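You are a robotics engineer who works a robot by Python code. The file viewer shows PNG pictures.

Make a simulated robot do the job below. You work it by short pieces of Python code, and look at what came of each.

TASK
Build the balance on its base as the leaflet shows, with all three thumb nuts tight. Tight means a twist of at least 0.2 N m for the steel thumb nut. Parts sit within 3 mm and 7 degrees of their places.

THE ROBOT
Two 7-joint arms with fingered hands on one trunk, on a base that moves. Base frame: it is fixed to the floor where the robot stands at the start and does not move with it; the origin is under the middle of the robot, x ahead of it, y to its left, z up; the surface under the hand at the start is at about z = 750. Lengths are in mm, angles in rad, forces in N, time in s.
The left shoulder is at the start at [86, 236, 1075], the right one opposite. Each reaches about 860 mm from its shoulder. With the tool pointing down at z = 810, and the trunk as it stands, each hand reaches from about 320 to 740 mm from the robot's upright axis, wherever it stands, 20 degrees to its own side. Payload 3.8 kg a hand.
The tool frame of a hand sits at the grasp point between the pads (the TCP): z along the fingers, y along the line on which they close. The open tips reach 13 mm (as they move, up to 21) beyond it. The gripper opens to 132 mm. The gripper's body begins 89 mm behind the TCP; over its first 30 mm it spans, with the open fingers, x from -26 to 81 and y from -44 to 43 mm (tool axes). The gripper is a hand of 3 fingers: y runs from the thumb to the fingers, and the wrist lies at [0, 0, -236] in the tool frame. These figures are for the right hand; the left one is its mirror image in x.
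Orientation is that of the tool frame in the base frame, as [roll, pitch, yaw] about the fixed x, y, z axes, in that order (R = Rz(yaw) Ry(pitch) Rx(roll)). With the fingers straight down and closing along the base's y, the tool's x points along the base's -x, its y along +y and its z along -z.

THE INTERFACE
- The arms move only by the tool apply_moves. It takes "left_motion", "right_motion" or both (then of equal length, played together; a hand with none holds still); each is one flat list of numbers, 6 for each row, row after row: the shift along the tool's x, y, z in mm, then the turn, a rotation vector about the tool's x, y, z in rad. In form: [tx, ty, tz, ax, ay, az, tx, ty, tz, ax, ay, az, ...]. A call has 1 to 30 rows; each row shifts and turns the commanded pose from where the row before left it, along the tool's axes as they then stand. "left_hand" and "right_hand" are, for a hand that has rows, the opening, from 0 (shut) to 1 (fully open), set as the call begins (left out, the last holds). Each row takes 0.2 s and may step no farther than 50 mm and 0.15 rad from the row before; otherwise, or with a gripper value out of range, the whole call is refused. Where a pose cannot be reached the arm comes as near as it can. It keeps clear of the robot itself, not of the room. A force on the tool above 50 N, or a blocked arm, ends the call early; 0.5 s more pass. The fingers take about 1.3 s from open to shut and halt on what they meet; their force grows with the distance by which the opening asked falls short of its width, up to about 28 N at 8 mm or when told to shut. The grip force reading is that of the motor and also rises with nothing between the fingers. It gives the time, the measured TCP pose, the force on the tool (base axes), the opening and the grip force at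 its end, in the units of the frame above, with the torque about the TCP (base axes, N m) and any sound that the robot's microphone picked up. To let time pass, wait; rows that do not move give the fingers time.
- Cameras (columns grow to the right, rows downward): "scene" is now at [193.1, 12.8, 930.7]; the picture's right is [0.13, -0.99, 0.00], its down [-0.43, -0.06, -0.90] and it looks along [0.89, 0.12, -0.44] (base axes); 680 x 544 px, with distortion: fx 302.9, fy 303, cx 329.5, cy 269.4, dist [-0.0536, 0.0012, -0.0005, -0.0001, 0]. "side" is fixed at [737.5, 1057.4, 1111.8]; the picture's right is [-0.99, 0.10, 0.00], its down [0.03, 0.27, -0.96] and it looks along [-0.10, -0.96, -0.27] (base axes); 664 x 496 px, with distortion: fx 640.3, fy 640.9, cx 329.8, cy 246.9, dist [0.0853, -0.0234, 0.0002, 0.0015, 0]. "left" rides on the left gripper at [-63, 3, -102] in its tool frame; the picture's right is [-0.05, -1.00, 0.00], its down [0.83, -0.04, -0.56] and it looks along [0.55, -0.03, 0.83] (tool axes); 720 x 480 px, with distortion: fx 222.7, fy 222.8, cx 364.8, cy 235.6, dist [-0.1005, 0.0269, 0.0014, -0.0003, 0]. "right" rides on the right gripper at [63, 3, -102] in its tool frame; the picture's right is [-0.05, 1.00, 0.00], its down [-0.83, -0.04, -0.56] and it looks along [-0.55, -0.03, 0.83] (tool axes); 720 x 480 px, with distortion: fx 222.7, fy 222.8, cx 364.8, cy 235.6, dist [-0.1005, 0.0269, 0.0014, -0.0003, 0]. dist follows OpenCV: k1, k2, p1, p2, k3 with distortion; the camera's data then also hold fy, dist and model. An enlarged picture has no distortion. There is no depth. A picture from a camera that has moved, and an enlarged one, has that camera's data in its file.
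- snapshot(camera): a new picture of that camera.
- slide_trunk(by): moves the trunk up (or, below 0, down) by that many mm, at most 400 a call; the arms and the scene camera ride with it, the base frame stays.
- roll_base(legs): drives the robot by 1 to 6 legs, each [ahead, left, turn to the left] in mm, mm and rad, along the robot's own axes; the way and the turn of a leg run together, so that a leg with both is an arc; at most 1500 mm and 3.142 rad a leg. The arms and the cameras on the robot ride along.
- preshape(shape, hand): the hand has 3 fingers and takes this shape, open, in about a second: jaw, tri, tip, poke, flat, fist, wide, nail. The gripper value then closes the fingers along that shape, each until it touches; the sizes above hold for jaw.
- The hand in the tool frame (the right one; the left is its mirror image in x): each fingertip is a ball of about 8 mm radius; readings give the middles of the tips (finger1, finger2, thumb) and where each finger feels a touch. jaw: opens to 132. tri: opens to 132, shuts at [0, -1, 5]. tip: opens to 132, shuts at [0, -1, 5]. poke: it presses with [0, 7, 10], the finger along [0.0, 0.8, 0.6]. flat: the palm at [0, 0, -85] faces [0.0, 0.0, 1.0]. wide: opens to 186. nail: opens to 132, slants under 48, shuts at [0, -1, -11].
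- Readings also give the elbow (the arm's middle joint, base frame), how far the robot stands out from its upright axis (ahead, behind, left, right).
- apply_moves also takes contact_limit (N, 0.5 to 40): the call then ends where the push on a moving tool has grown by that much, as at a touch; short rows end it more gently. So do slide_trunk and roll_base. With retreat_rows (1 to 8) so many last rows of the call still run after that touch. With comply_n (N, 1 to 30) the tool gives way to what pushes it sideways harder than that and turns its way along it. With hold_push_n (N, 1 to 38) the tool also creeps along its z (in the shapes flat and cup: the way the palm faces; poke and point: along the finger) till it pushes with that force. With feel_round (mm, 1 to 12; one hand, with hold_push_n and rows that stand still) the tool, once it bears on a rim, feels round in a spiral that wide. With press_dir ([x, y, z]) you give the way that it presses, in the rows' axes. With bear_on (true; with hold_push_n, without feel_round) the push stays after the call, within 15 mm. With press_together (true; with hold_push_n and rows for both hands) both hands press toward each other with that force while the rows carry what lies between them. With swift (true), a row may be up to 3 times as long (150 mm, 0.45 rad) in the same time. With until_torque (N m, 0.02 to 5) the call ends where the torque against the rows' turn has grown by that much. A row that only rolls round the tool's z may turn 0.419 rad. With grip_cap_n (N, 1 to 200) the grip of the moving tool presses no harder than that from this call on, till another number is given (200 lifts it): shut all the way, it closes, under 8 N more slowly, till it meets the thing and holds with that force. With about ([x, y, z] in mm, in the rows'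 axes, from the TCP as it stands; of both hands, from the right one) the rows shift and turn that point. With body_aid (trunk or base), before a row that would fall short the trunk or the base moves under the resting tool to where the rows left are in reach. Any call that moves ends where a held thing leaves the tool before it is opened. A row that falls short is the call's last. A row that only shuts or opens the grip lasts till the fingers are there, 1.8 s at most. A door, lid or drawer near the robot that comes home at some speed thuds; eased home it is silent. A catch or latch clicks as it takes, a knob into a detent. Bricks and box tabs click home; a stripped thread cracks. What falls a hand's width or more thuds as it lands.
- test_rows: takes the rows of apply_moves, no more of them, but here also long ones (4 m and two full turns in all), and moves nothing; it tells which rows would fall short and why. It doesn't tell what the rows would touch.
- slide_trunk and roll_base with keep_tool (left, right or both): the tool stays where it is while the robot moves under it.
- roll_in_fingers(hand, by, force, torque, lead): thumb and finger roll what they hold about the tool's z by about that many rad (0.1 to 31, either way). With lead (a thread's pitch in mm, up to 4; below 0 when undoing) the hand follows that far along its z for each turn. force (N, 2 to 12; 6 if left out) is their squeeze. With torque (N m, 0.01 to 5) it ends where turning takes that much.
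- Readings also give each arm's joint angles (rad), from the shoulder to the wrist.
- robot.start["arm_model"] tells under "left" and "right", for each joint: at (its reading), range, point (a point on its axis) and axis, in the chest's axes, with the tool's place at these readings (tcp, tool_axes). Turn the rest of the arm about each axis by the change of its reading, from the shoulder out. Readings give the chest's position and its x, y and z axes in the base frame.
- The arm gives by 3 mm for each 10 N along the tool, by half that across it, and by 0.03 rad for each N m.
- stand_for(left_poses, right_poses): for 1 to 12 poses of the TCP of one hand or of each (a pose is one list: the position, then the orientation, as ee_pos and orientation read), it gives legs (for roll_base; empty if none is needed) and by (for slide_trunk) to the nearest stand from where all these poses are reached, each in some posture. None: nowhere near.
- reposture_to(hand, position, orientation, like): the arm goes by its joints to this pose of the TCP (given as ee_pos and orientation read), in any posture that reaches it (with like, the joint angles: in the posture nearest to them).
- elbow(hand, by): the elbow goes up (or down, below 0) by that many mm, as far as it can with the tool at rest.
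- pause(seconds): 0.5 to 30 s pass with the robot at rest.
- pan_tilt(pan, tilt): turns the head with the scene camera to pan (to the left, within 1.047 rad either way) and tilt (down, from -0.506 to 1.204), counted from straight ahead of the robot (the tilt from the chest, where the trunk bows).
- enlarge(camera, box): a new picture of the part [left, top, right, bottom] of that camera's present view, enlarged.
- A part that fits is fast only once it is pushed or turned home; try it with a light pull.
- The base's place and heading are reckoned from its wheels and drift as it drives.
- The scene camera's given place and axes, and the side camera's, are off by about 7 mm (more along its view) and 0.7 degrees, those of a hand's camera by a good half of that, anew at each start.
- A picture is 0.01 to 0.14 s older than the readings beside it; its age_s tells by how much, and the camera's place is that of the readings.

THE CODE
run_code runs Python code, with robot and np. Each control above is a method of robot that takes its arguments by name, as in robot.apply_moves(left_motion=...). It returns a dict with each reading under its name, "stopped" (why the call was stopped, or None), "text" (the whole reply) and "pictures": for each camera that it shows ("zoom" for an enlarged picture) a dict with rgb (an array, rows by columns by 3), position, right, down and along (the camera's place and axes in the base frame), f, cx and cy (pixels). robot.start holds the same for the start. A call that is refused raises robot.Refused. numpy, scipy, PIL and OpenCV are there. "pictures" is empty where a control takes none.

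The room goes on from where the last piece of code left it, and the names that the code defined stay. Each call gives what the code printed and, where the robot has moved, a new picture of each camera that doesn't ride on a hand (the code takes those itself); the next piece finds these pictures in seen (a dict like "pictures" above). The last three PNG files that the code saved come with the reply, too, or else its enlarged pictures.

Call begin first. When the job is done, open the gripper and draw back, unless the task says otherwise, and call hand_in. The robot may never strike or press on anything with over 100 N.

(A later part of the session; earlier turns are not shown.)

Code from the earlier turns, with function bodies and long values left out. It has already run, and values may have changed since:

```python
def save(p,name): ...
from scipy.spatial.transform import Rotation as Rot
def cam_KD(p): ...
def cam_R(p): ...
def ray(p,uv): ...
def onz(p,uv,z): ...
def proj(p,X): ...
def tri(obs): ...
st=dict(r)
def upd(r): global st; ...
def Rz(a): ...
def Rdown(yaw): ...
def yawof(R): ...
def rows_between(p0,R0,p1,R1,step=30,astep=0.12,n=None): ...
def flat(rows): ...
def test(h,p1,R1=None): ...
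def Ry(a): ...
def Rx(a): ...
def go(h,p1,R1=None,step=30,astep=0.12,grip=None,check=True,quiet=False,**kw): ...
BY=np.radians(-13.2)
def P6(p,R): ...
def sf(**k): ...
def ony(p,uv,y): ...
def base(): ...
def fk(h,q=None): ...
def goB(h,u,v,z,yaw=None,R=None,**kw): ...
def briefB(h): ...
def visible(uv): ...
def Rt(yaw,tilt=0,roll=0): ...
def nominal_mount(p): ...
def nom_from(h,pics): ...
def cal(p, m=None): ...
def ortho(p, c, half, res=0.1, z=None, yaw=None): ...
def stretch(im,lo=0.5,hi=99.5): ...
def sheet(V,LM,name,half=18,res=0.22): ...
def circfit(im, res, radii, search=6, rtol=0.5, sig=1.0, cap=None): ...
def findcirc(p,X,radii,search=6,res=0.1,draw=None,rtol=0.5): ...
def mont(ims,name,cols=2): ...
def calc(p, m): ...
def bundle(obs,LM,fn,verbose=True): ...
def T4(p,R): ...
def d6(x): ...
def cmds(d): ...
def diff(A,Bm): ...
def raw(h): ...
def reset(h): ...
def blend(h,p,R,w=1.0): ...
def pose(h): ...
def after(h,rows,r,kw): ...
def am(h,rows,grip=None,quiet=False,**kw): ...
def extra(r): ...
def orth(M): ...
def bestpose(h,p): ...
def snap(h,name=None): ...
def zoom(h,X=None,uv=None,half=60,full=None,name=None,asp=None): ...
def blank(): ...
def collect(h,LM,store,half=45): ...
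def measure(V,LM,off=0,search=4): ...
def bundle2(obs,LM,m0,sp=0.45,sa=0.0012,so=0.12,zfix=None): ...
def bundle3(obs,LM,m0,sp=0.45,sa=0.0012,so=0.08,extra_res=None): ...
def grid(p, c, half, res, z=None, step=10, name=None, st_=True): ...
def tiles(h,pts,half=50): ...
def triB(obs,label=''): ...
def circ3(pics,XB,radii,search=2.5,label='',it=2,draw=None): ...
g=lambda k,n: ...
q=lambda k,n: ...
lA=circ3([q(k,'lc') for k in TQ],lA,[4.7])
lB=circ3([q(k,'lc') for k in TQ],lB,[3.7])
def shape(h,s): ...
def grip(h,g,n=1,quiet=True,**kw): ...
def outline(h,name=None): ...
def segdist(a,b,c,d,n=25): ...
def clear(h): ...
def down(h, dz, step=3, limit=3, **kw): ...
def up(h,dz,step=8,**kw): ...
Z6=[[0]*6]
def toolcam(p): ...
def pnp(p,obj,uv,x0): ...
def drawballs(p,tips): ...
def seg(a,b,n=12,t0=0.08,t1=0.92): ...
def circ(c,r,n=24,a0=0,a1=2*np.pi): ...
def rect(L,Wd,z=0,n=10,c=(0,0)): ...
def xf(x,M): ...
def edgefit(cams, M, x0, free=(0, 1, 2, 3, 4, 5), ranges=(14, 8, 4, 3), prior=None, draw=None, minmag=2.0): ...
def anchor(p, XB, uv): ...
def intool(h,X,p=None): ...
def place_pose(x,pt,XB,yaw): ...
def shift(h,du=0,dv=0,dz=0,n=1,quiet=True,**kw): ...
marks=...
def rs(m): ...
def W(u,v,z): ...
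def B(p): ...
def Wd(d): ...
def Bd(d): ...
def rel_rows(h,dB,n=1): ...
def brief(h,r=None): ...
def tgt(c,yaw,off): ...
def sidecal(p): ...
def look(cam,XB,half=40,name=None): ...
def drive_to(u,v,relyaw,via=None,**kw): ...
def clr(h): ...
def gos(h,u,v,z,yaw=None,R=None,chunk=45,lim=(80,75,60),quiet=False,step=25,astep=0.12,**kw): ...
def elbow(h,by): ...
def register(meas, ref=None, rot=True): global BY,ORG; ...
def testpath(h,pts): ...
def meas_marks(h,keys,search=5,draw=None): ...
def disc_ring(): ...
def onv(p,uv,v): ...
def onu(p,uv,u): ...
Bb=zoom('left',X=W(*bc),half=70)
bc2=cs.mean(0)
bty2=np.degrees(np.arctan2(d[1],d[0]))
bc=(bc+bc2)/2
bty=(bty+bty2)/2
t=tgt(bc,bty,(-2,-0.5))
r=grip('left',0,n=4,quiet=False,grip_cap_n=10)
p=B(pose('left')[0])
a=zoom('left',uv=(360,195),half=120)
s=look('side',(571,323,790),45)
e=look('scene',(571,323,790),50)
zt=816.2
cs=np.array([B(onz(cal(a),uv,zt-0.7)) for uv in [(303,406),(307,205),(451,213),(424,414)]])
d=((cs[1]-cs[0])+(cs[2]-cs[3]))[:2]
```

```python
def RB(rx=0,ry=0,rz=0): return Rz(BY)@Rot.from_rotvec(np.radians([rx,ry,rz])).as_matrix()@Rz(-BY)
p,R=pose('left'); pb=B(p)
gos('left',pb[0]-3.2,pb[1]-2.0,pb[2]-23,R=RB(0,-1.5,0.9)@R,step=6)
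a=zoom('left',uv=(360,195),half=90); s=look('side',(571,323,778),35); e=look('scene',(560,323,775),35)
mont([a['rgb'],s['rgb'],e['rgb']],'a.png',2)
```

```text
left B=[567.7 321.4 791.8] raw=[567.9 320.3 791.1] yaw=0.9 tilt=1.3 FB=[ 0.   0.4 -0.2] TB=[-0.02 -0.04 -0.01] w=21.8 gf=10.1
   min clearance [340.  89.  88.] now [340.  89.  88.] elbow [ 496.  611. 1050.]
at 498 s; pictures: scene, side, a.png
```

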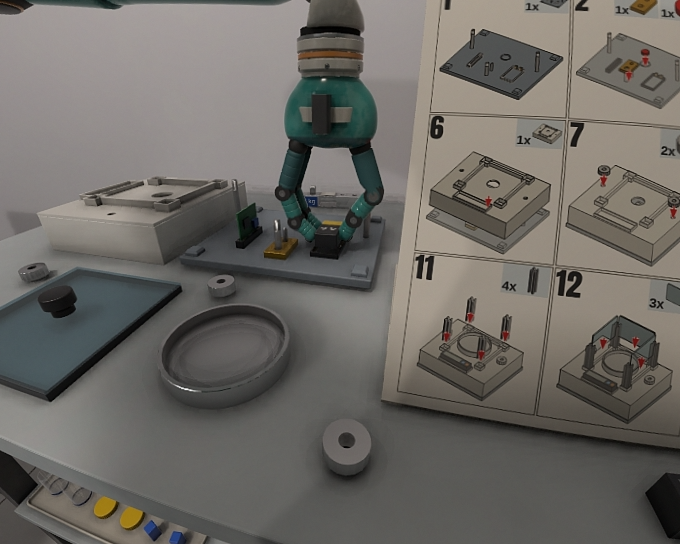

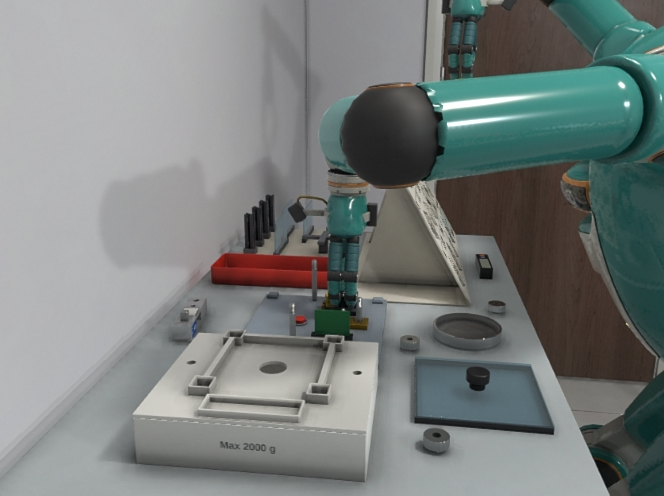

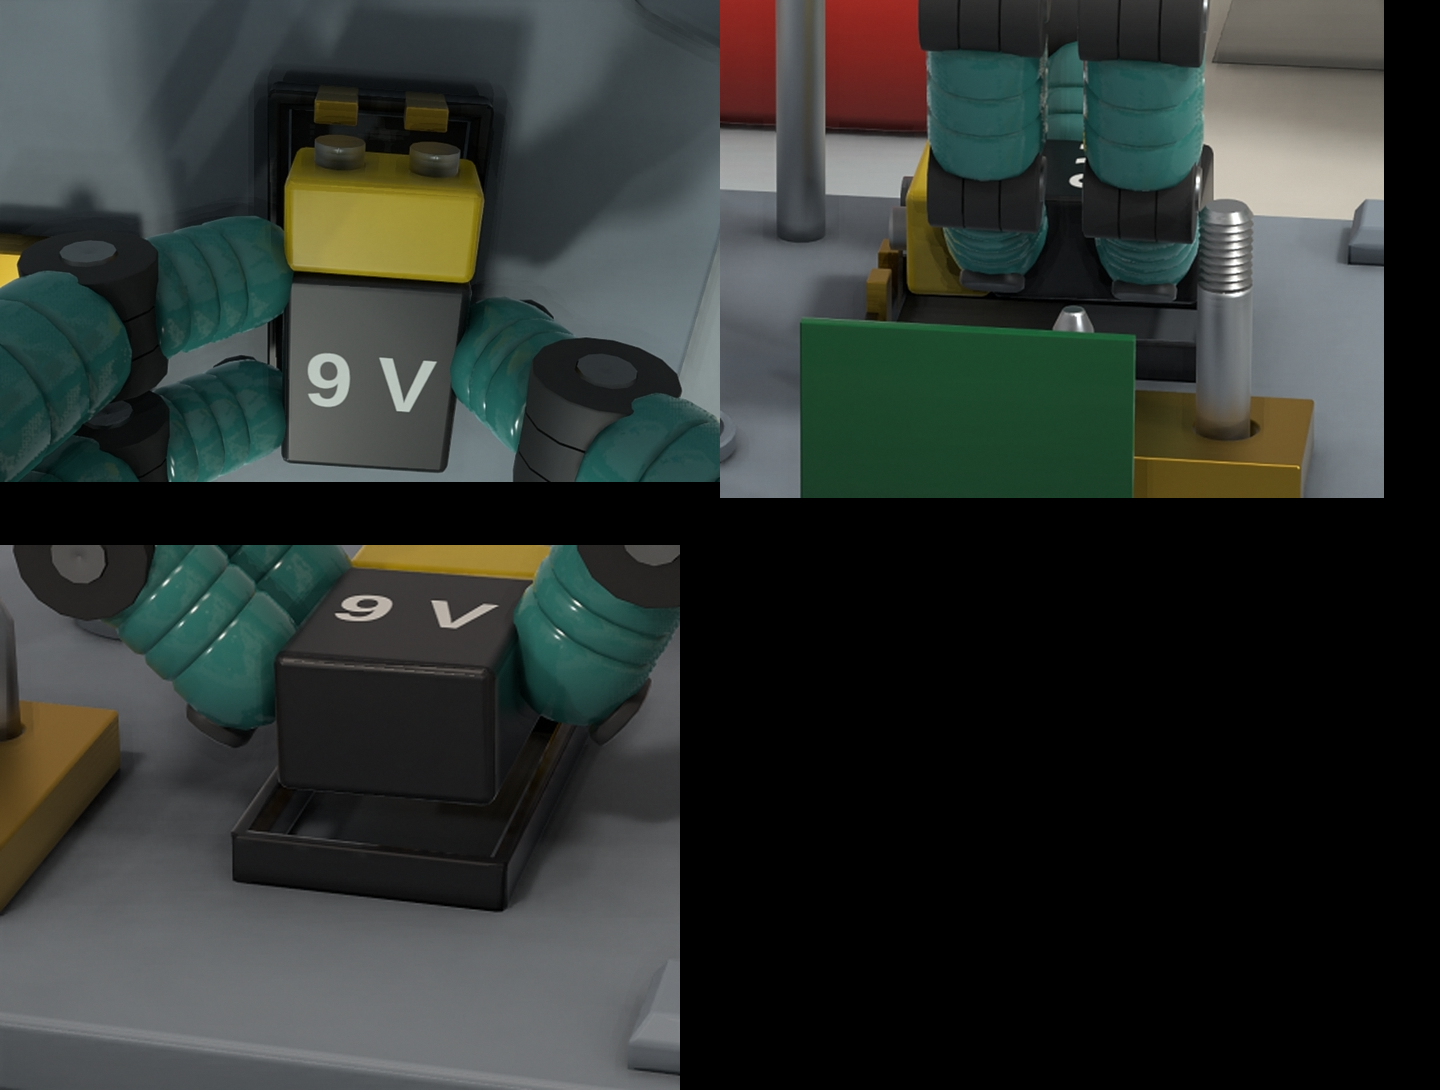

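```python
shift('left',0,0.9,0)
r=down('left',13,step=0.8,limit=4)
a=zoom('left',uv=(360,205),half=90); e=look('scene',(560,323,775),35)
mont([a['rgb'],e['rgb']],'a.png',2)
```

```text
left B=[568.2 322.3 782.5] raw=[568.2 322.3 782.5] yaw=1.0 tilt=1.4 FB=[-0.   0.5  1.7] TB=[0.04 0.01 0.  ] w=22.2 gf=9.8 STOP
   >> left_touch: [[-11.6, 13.0, 5.4], [12.0, 13.9, 6.1], [-0.1, -12.7, 5.1]] | stopped in row 16 (left hand): the force on the tool changed by as much as was asked; the commanded pose now lies on the row's line, as far along as the tool got
at 502 s; pictures: scene, side, a.png
```

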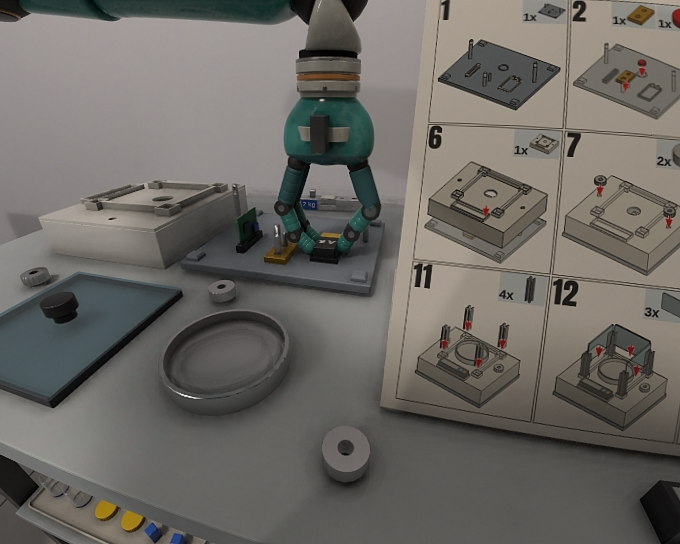

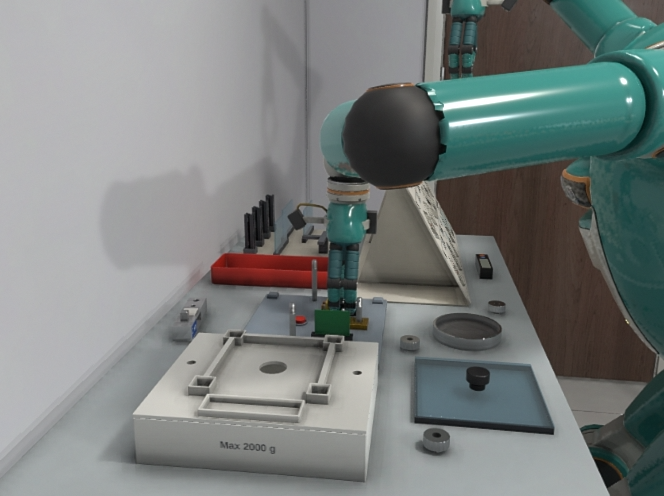

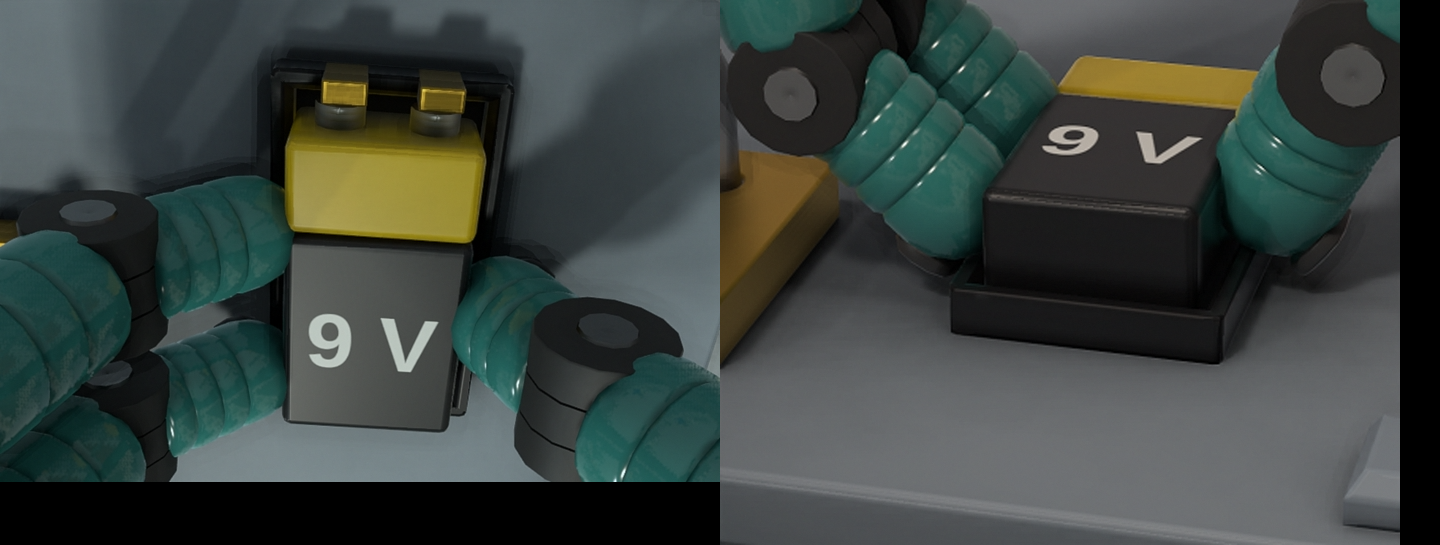

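```python
r=am('left',Z6*4,hold_push_n=4)
shift('left',0,0,0.8)
grip('left',30/132,quiet=False)
up('left',25,step=5)
gos('left',570,323,808,0,quiet=True)
grip('left',0.02,n=3)
r=down('left',18,step=1,limit=3)
r=am('left',Z6*8,hold_push_n=10)
up('left',40,step=8); grip('left',60/132)
a=zoom('left',X=W(571,323,775),half=70); e=look('scene',(565,323,772),35); s=look('side',(571,323,775),35)
mont([a['rgb'],e['rgb'],s['rgb']],'a.png',2)
```

```text
left B=[568.2 322.3 782.3] raw=[568.2 322.3 782.3] yaw=1.0 tilt=1.4 FB=[-0.4 -0.4  2.7] TB=[ 0.02 -0.01  0.  ] w=22.2 gf=9.8
   >> left_mean force: [-1.16, 0.5, 2.69] | left_touch: [[-11.5, 13.8, 4.9], [12.1, 13.6, 6.3], [0.5, -13.4, 4.7]] | right_mean force: [0.19, 0.38, -0.08]
left B=[568.2 322.3 783.1] raw=[566.3 321.8 780.5] yaw=1.0 tilt=1.4 FB=[ 0.6  1.  -0.7] TB=[-0.02  0.01  0.02] w=28.3 gf=0.1
   >> left_mean force: [-0.05, 0.14, 0.82] | right_mean force: [-0.09, 0.07, -0.03]
left B=[568.  322.8 806.8] raw=[567.8 323.4 805.4] yaw=0.9 tilt=1.6 FB=[-0.7  1.  -1. ] TB=[-0.01  0.02 -0.01] w=28.6 gf=0.1
left B=[569.6 322.5 795.3] raw=[569.6 322.5 795.3] yaw=-0.1 tilt=0.3 FB=[-1.3 -0.   0.8] TB=[ 0.   -0.05 -0.02] w=1.9 gf=0.1 STOP
   >> stopped in row 13 (left hand): the force on the tool changed by as much as was asked; the commanded pose now lies on the row's line, as far along as the tool got
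left B=[569.7 322.1 794.9] raw=[569.7 322.1 794.9] yaw=-0.1 tilt=0.4 FB=[-1.6  2.2  9.8] TB=[ 0.01  0.06 -0.04] w=2.7 gf=0.0
   >> left_mean force: [-0.56, 1.32, 9.18] | left_touch: [-, [11.6, 8.3, 14.9], [0.6, -11.4, 13.6]] | right_mean force: [-0.03, -0.08, 0.23]
left B=[569.6 321.7 833.5] raw=[569.5 321.4 832.1] yaw=-0.1 tilt=0.2 FB=[-0.5 -0.2  0.3] TB=[-0.01 -0.    0.03] w=2.5 gf=0.0
at 516 s; pictures: scene, side, a.png
```

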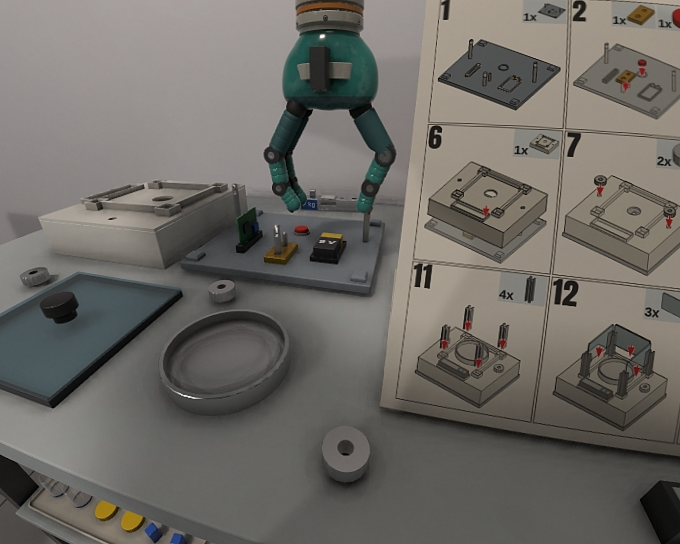

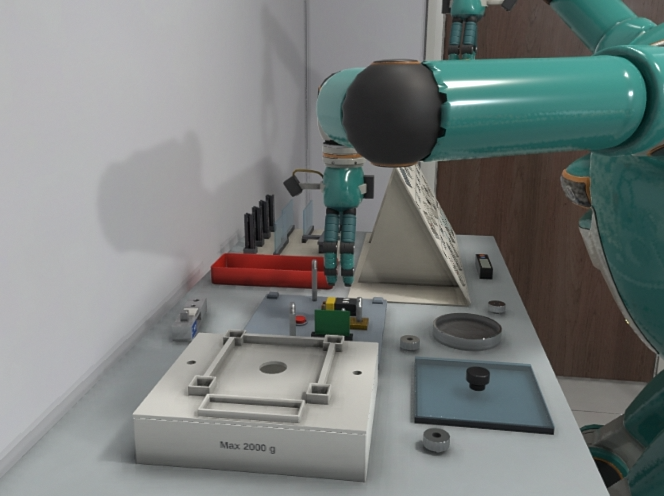

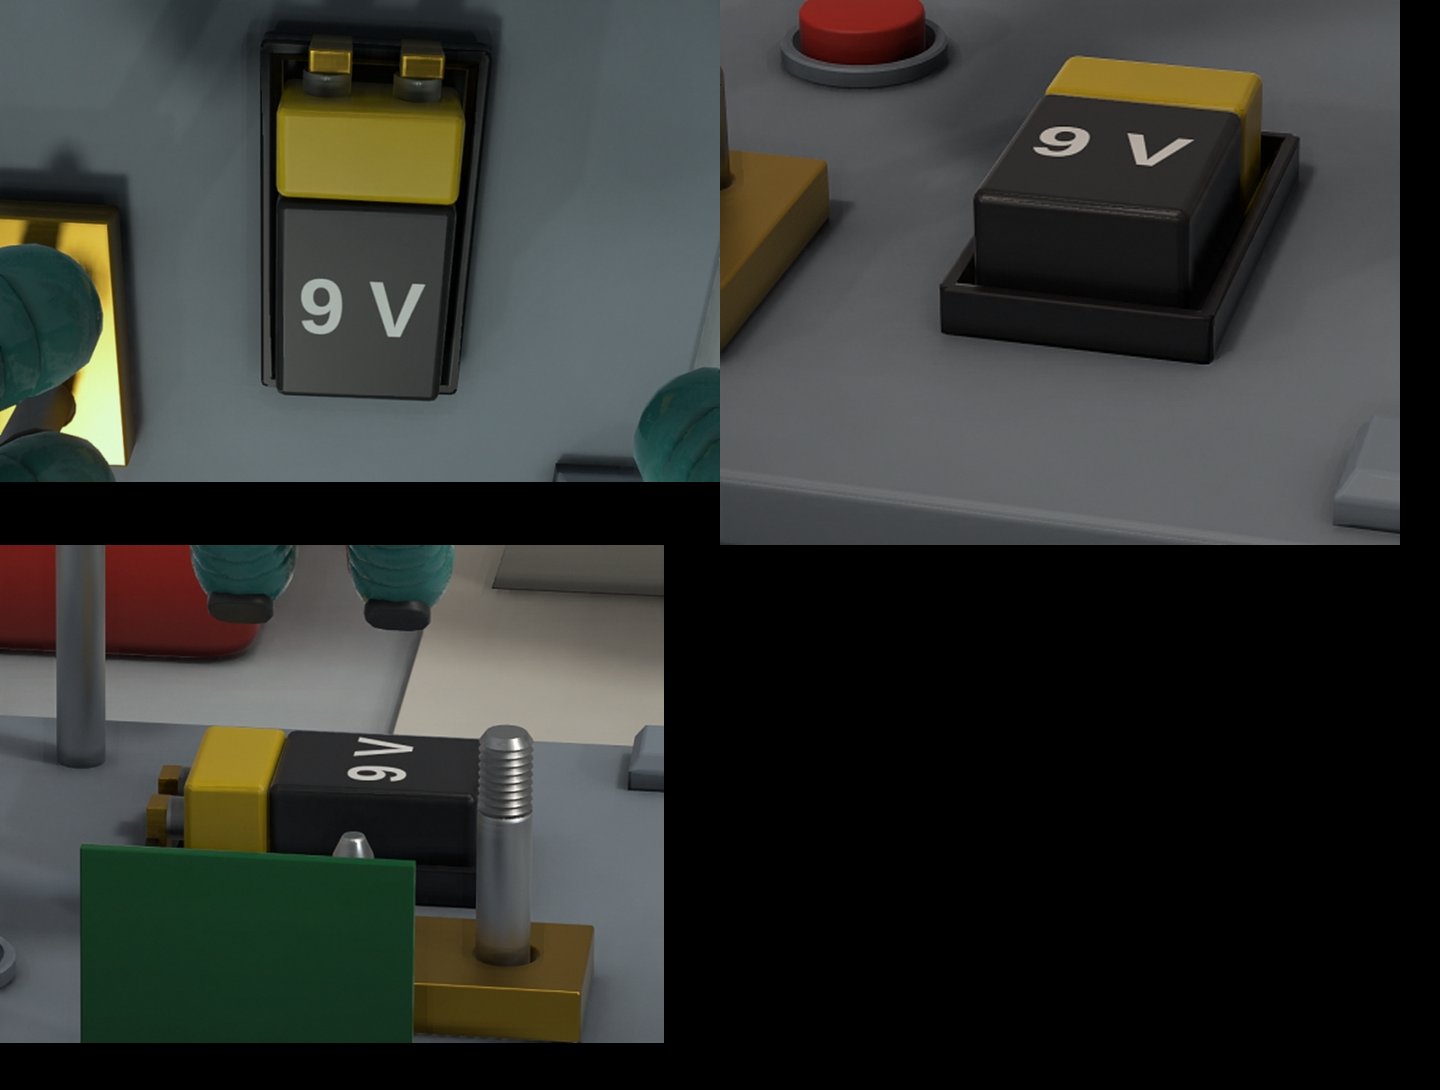

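```python
gos('left',600,380,880,0,quiet=True); grip('left',1.0)
gos('left',690,380,880,90,quiet=True)
gos('left',770,372,830,187.2)
La=zoom('left',X=W(783,372,771.5),half=110)
a1,_,_=findcirc(cal(La),W(*lA),[4.7],search=3); a2,_,_=findcirc(cal(La),W(*lB),[3.7],search=3); print(B(a1),B(a2),lA,lB)
# cell frame: origin at the big hole's top, x toward the peg (bench-like axes, z up)
Mlc=np.vstack([rect(109.5,25.4,n=14,c=(42.7,0)),circ((0,0,0),4.7),circ((22,0,0),3.7)])
dr=[]; x=edgefit([cal(La)],Mlc,np.r_[a1,0,0,BY+np.radians(97.2)],free=(0,1,5),ranges=(6,4,3),draw=dr); print(B(x[:3]),np.degrees(x[5]-BY))
mont(dr,'a.png',1)
```

```text
left B=[769.9 372.1 830. ] raw=[768.9 373.1 830. ] yaw=187.2 tilt=0.2 FB=[0.8 0.5 0.5] TB=[ 0.03 -0.    0.  ] w=131.9 gf=0.1
   min clearance [297. 242. 229.] now [297. 252. 275.] elbow [ 523.  543. 1064.]
[789.117 327.037 771.58 ] [786.328 348.79  771.557] [788.594 328.437 771.58 ] [785.845 350.28  771.557]
edgefit [842.27 137.34 771.58] [ 0.    0.   83.99] med res 0.41 px n 104
[789.076 327.102 771.58 ] 97.30390268800224
at 528 s; pictures: scene, side, a.png
```

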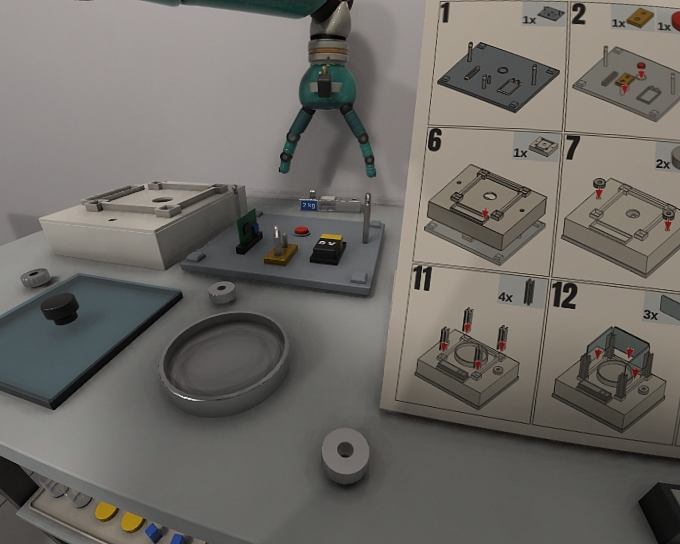

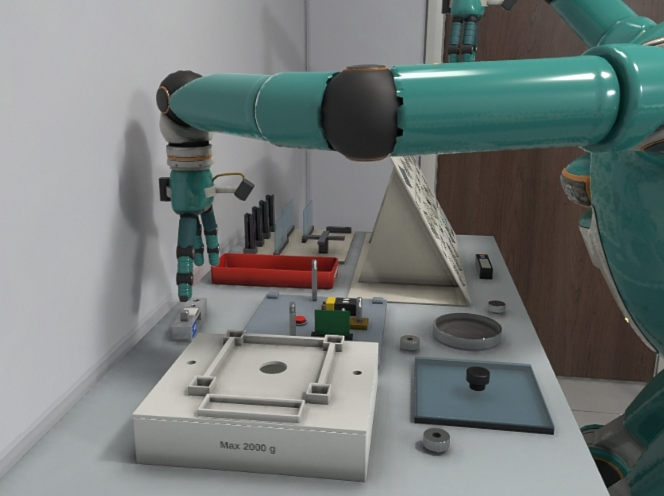

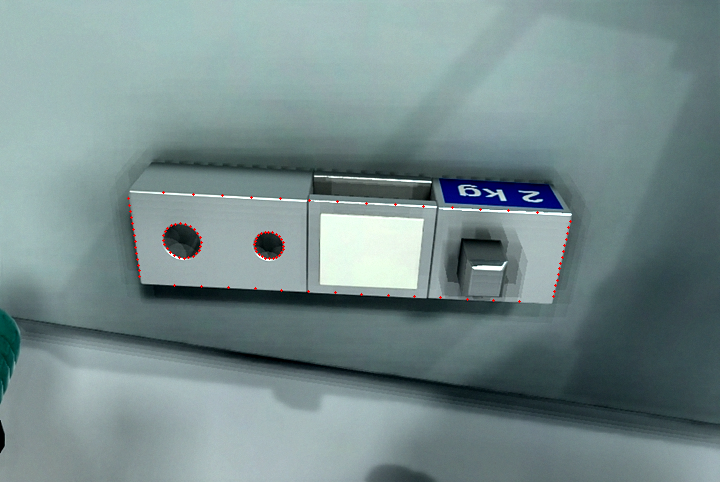

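```python
grip('left',124/132)
t=tgt((783.5,369.9),187.3,(0,-0.3))
gos('left',t[0],t[1],800,187.3,quiet=True)
r=down('left',800-766,step=3,limit=3); print(st['left_fingertips'])
a=zoom('left',uv=(360,205),half=170)
r=grip('left',0,n=4,quiet=False,grip_cap_n=20); print(st['left_fingertips'])
up('left',15,step=5)
b=zoom('left',uv=(360,205),half=170); e=look('scene',(783,370,785),55)
mont([a['rgb'],b['rgb'],e['rgb']],'a.png',2)
```

```text
left B=[783.5 369.7 766. ] raw=[783.1 369.5 766. ] yaw=187.3 tilt=0.1 FB=[ 0.1 -0.2 -0.2] TB=[-0.01  0.03  0.  ] w=122.5 gf=0.1
[[-11.5, 70.0, 5.3], [11.9, 69.7, 4.8], [0.5, -70.8, 3.5]]
left B=[783.5 369.7 766. ] raw=[783.  369.9 766.4] yaw=187.3 tilt=0.2 FB=[0.4 1.5 0.9] TB=[0.01 0.02 0.  ] w=105.4 gf=20.1
   >> left_mean force: [-0.09, 0.04, 0.33] | left_touch: [[-11.5, 53.7, 6.1], [12.7, 54.4, 6.1], [0.1, -56.5, 1.6]] | right_mean force: [0.13, -0.17, -0.09]
[[-12.0, 59.6, 5.7], [12.0, 60.0, 5.9], [0.2, -62.4, 5.0]]
left B=[783.5 369.6 780.9] raw=[784.3 368.2 780.6] yaw=187.3 tilt=0.1 FB=[ 0.   0.  -0.7] TB=[-0.02 -0.    0.  ] w=105.3 gf=20.5
   >> left_touch: [[-10.8, 54.1, 6.1], [12.6, 53.5, 6.1], [0.0, -56.8, 2.0]]
at 536 s; pictures: scene, side, a.png
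```

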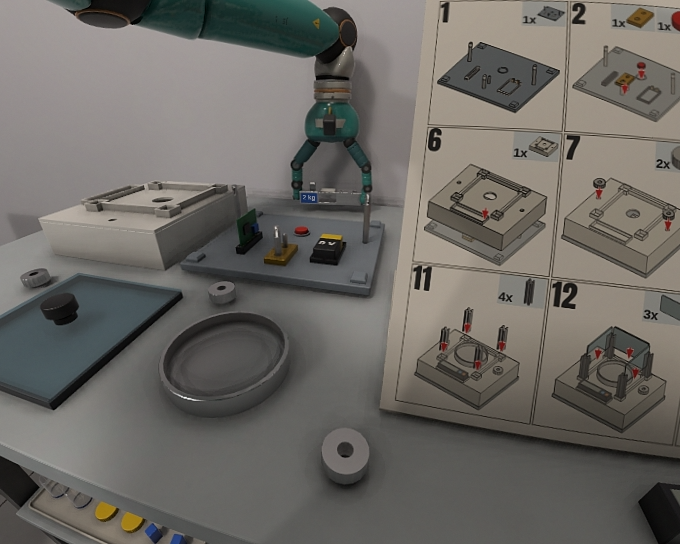

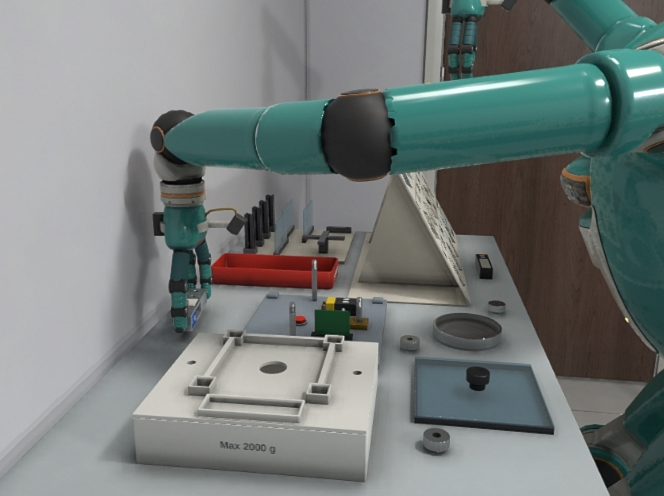

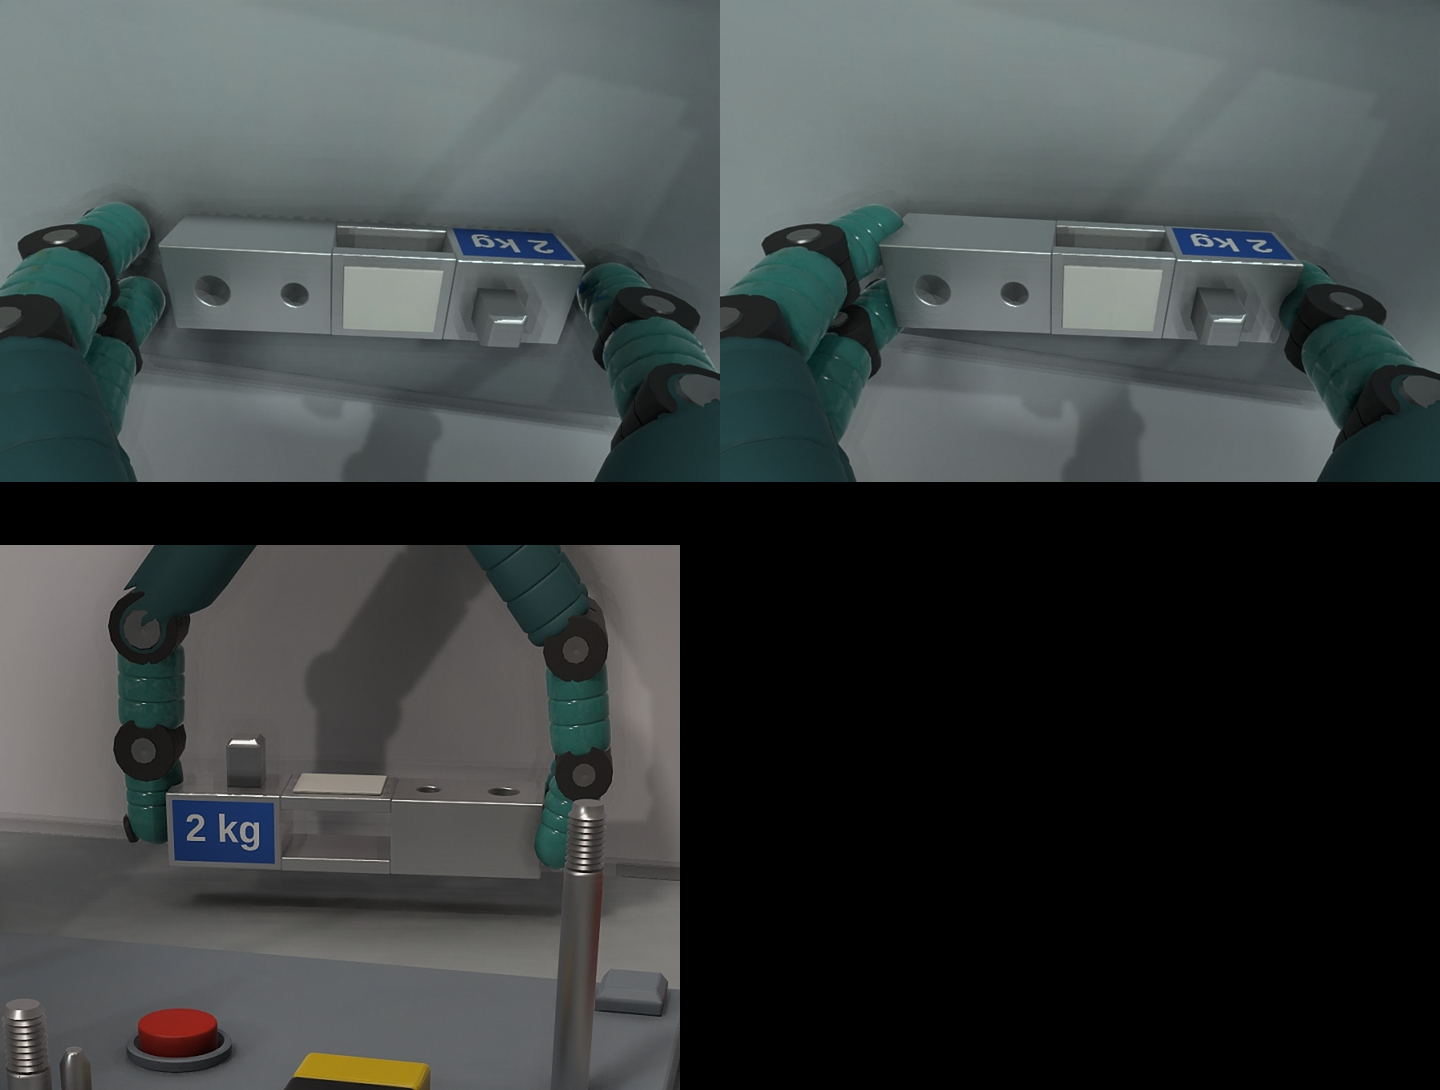

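```python
A_=np.array([[0,-1,0],[-1,0,0],[0,0,-1.]]).T
Mlc2=np.vstack([seg((-12,-12.7,0),(97.4,-12.7,0),24),seg((-12,12.7,0),(97.4,12.7,0),24),circ((0,0,0),4.7),circ((22,0,0),3.7),seg((-12,-12.7,0),(-12,12.7,0),6),seg((-12,12.7,-20),(97.4,12.7,-20),16)])
Mlt=np.c_[Mlc2[:,:3]@A_.T,Mlc2[:,3:]@A_.T]
dr=[]; xl0=edgefit([toolcam(b)],Mlt,np.r_[0,41.5,-5.5,0,0,0],ranges=(8,4,3),draw=dr)
gos('left',760,370,855,step=15,chunk=100,quiet=True)
gos('left',660,375,858,90,step=20,astep=0.1,chunk=150,quiet=True)
gos('left',582.5,375,855,90,step=15,chunk=100,quiet=True)
gos('left',582.5,375,829,90,step=8)
a=zoom('left',uv=(360,205),half=170)
xl=edgefit([toolcam(a)],Mlt,xl0,ranges=(10,5,3),draw=dr)
s=look('side',(583,375,815),55)
mont(dr+[s['rgb']],'a.png',2)
```

```text
edgefit [-0.69 42.06 -5.32] [ 1.07 -1.95 -0.31] med res 0.47 px n 118
left B=[582.6 375.  829. ] raw=[583.8 374.9 828.5] yaw=90.0 tilt=0.2 FB=[-0.2 -0.1 -1.7] TB=[ 0.    0.   -0.01] w=103.4 gf=19.9
   min clearance [366. 155. 147.] now [366. 155. 147.] elbow [ 466.  651. 1087.]
edgefit [-1.06 41.63 -6.02] [ 2.48 -0.85 -1.26] med res 0.30 px n 118
at 546 s; pictures: scene, side, a.png
```

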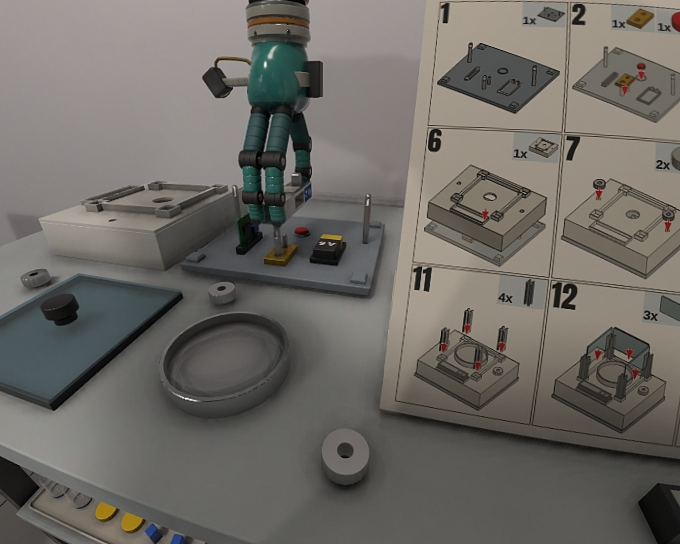

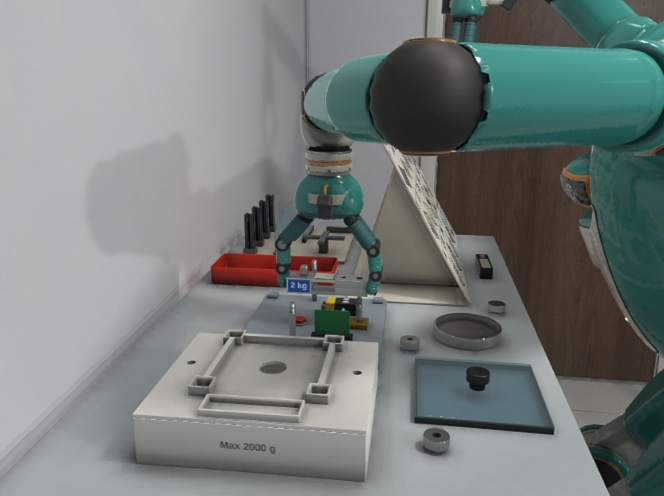

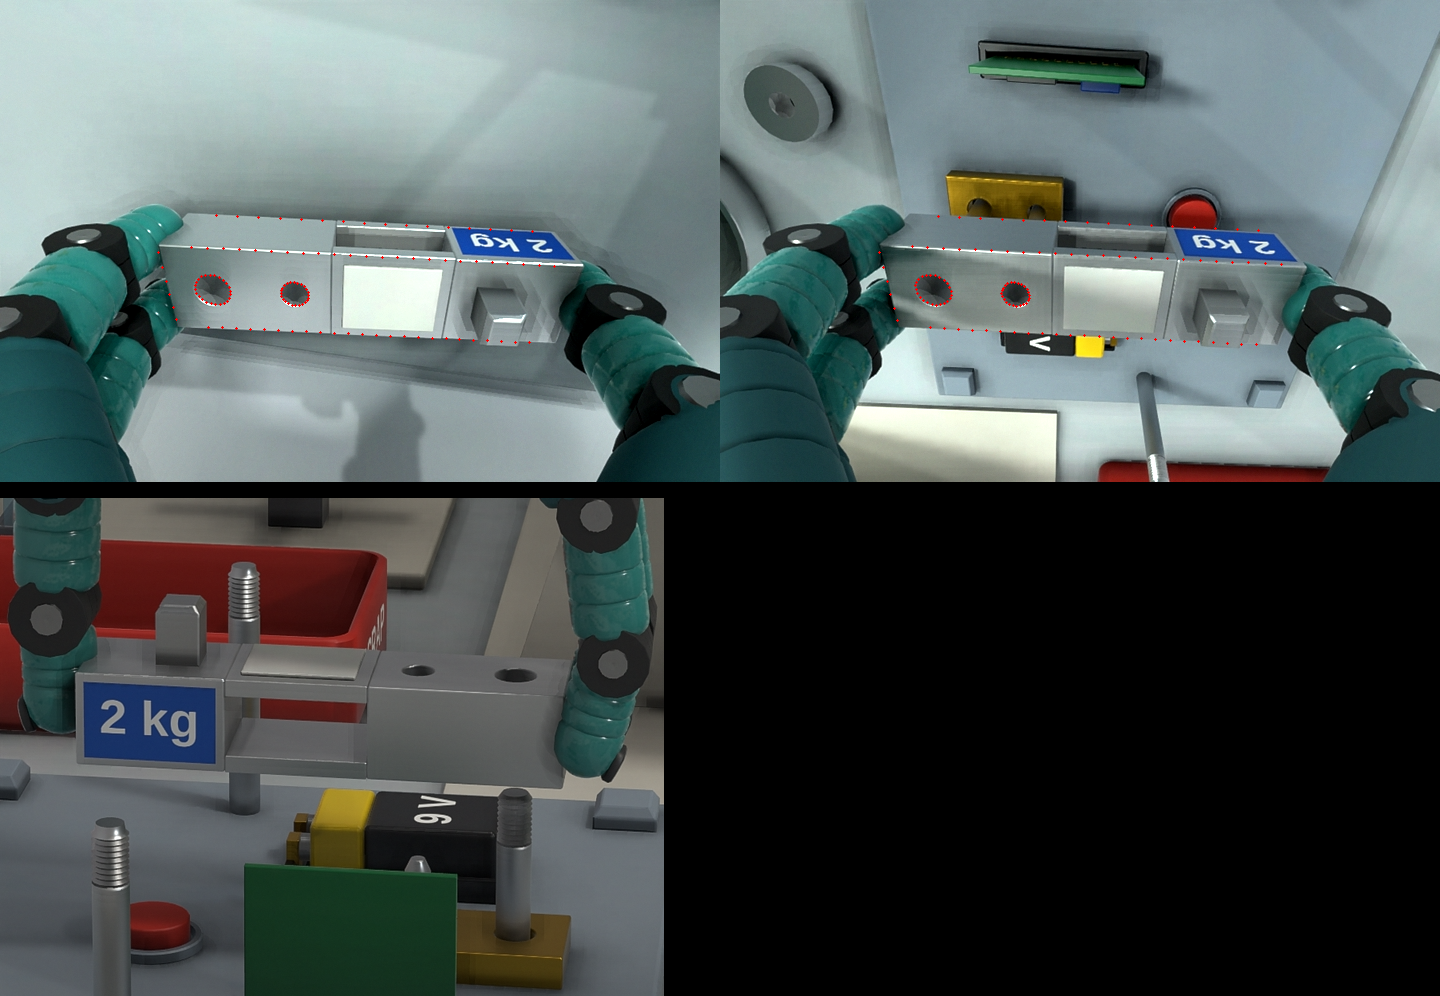

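```python
Mside=np.vstack([seg((-8,12.7,0),(97.4,12.7,0),20),seg((-12,12.7,-20),(97.4,12.7,-20),24),circ((0,0,0),4.7),circ((22,0,0),3.7),seg((97.4,12.7,0),(97.4,12.7,-20),8)])
def cellfit(a,s,XB,dr):
    x=edgefit([cal(a),s],[Mlc2,Mside],np.r_[W(*XB),0,0,BY],ranges=(8,4,3),draw=dr)
    R=Rz(-BY)@Rot.from_rotvec(x[3:]).as_matrix(); print('big hole top',B(x[:3]).round(2),'rot',np.degrees(Rot.from_matrix(R).as_rotvec()).round(2),'bottom',(B(x[:3])+R@[0,0,-20]).round(2)); return x
dr=[]; x=cellfit(a,s,(541,375.8,834),dr)
print('S0 by side',onv(s,(514,294),375),'ring by hand',B(edgefit([cal(a)],circ((0,0,0),12.0,24,BY+np.radians(20),BY+np.radians(160)),np.r_[W(*marks['RG']),0,0,0],free=(0,1),ranges=(5,3))[:3]))
mont(dr,'a.png',2)
```

```text
edgefit [612.22 241.7  834.54] [  0.71  -0.5  -12.81] med res 0.46 px n 197
big hole top [541.17 375.68 834.54] rot [ 0.76 -0.41  0.5 ] bottom [541.32 375.95 814.54]
edgefit [692.54 220.49 766.56] [0. 0. 0.] med res 0.32 px n 24
S0 by side [541.055 375.    806.419] ring by hand [624.228 373.535 766.56 ]
at 546 s; pictures: a.png
```

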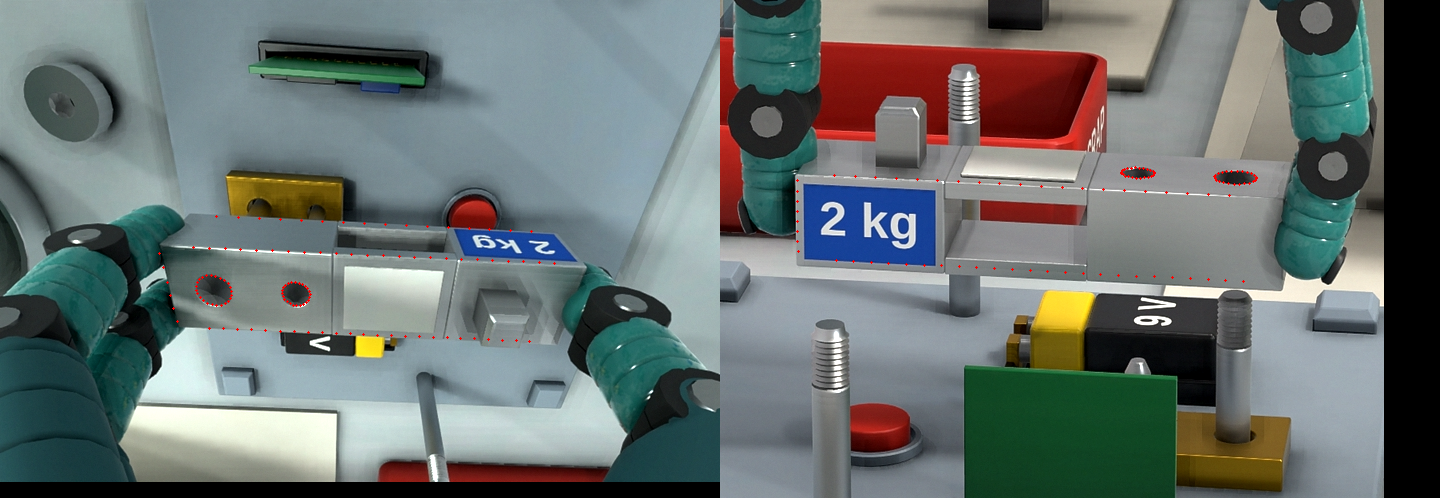

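```python
def adjust(h,pivotB,dB=(0,0,0),rot=(0,0,0),**kw):
    p,R=pose(h); Q=RB(*rot); c=W(*pivotB)
    return go(h,c+Q@(p-c)+Wd(dB),Q@R,step=6,astep=0.05,check=False,**kw)
adjust('left',(541.3,376,814.5),(-0.3,-1.6,-4),(-0.7,0.4,-0.5))
r=down('left',18,step=1.5,limit=3.5)
if not r['stopped']: r=down('left',27,step=1.5,limit=3.5)
a=zoom('left',uv=(360,205),half=170); s=look('side',(583,375,785),55)
mont([a['rgb'],s['rgb']],'a.png',2)
```

```text
left B=[582.5 373.2 824.6] raw=[583.9 372.7 823.2] yaw=89.5 tilt=0.7 FB=[ 0.1  0.8 -1.1] TB=[0.   0.03 0.01] w=103.4 gf=20.1
   >> left_touch: [[-11.5, 54.8, 6.7], [11.6, 53.8, 5.8], [0.3, -55.5, 2.2]]
left B=[582.5 373.1 806.5] raw=[582.3 372.5 806.1] yaw=89.5 tilt=0.7 FB=[ 0.   0.4 -0.7] TB=[ 0.03 -0.02  0.02] w=103.4 gf=19.4
   >> left_touch: [[-11.0, 54.2, 5.3], [12.4, 54.4, 6.0], [0.2, -55.6, 1.8]]
left B=[582.6 372.8 788.6] raw=[582.6 372.8 788.6] yaw=89.5 tilt=0.7 FB=[-0.2  0.7  0.2] TB=[ 0.01  0.01 -0.04] w=103.1 gf=20.3 STOP
   >> left_touch: [[-10.3, 54.6, 5.6], [11.9, 54.2, 6.2], [-0.7, -56.0, 1.8]] | stopped in row 15 (left hand): the force on the tool changed by as much as was asked; the commanded pose now lies on the row's line, as far along as the tool got
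at 553 s; pictures: scene, side, a.png
```

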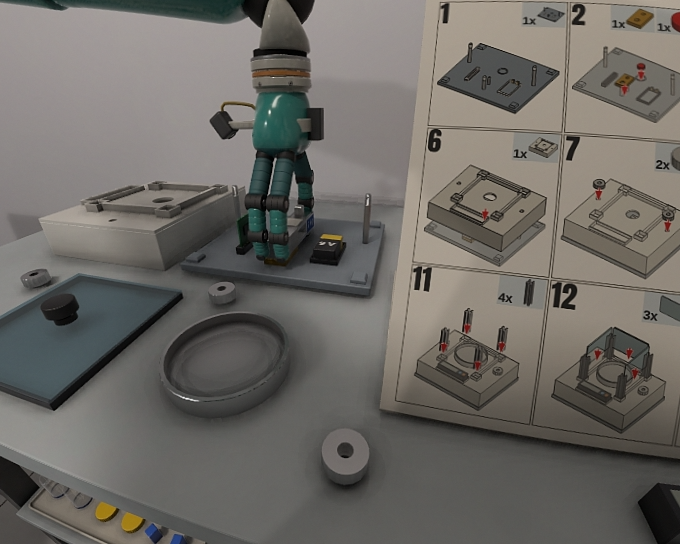

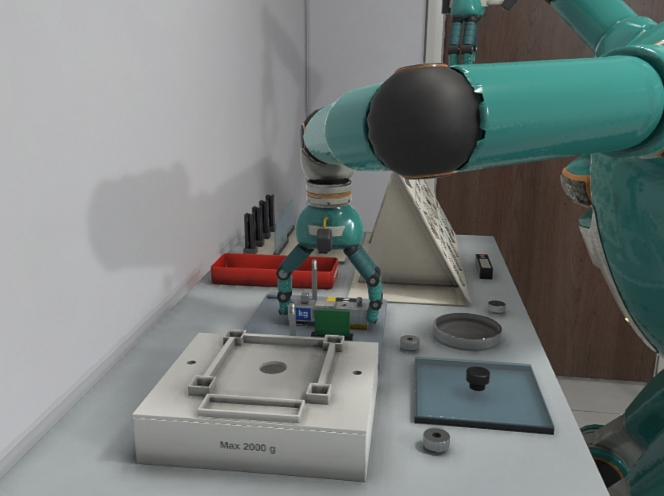

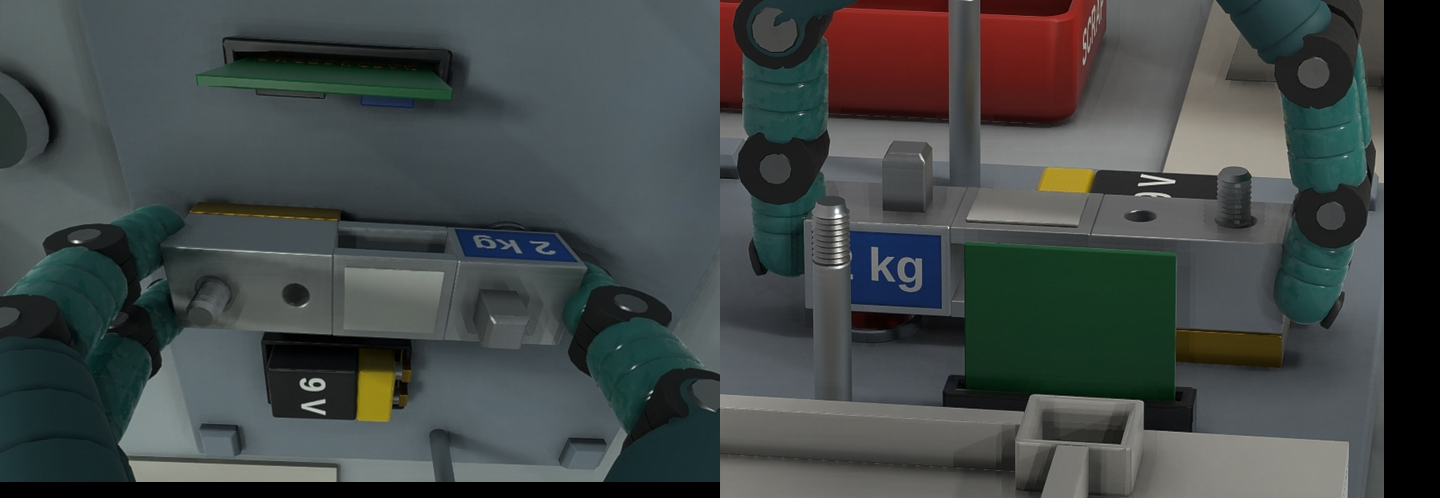

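```python
r=am('left',Z6*5,hold_push_n=4)
shift('left',0,0,1.0)
grip('left',124/132,quiet=False)
up('left',70,step=10)
s=look('side',(560,375,785),45); e=look('scene',(560,375,785),50)
mont([s['rgb'],e['rgb']],'a.png',2)
```

```text
left B=[582.6 372.8 788.4] raw=[582.6 372.8 788.4] yaw=89.5 tilt=0.7 FB=[0.4 0.5 2.2] TB=[0.01 0.02 0.03] w=103.1 gf=19.6
   >> left_mean force: [0.39, -0.01, 1.8] | left_touch: [[-10.5, 53.9, 5.3], [11.8, 53.9, 5.2], [-0.7, -55.9, 1.6]] | right_mean force: [-0.1, -0.14, -0.17]
left B=[582.6 372.8 789.4] raw=[582.2 372.8 787.4] yaw=89.5 tilt=0.7 FB=[-0.5  0.3 -0.5] TB=[ 0.03  0.01 -0.01] w=125.1 gf=0.1
   >> left_mean force: [0.13, 0.18, 0.86] | right_mean force: [0.27, -0.01, 0.13]
left B=[582.3 372.9 858.1] raw=[582.  373.  856.7] yaw=89.5 tilt=0.7 FB=[ 0.2 -0.5 -0.1] TB=[-0.01  0.02  0.03] w=124.4 gf=0.1
at 558 s; pictures: scene, side, a.png
```

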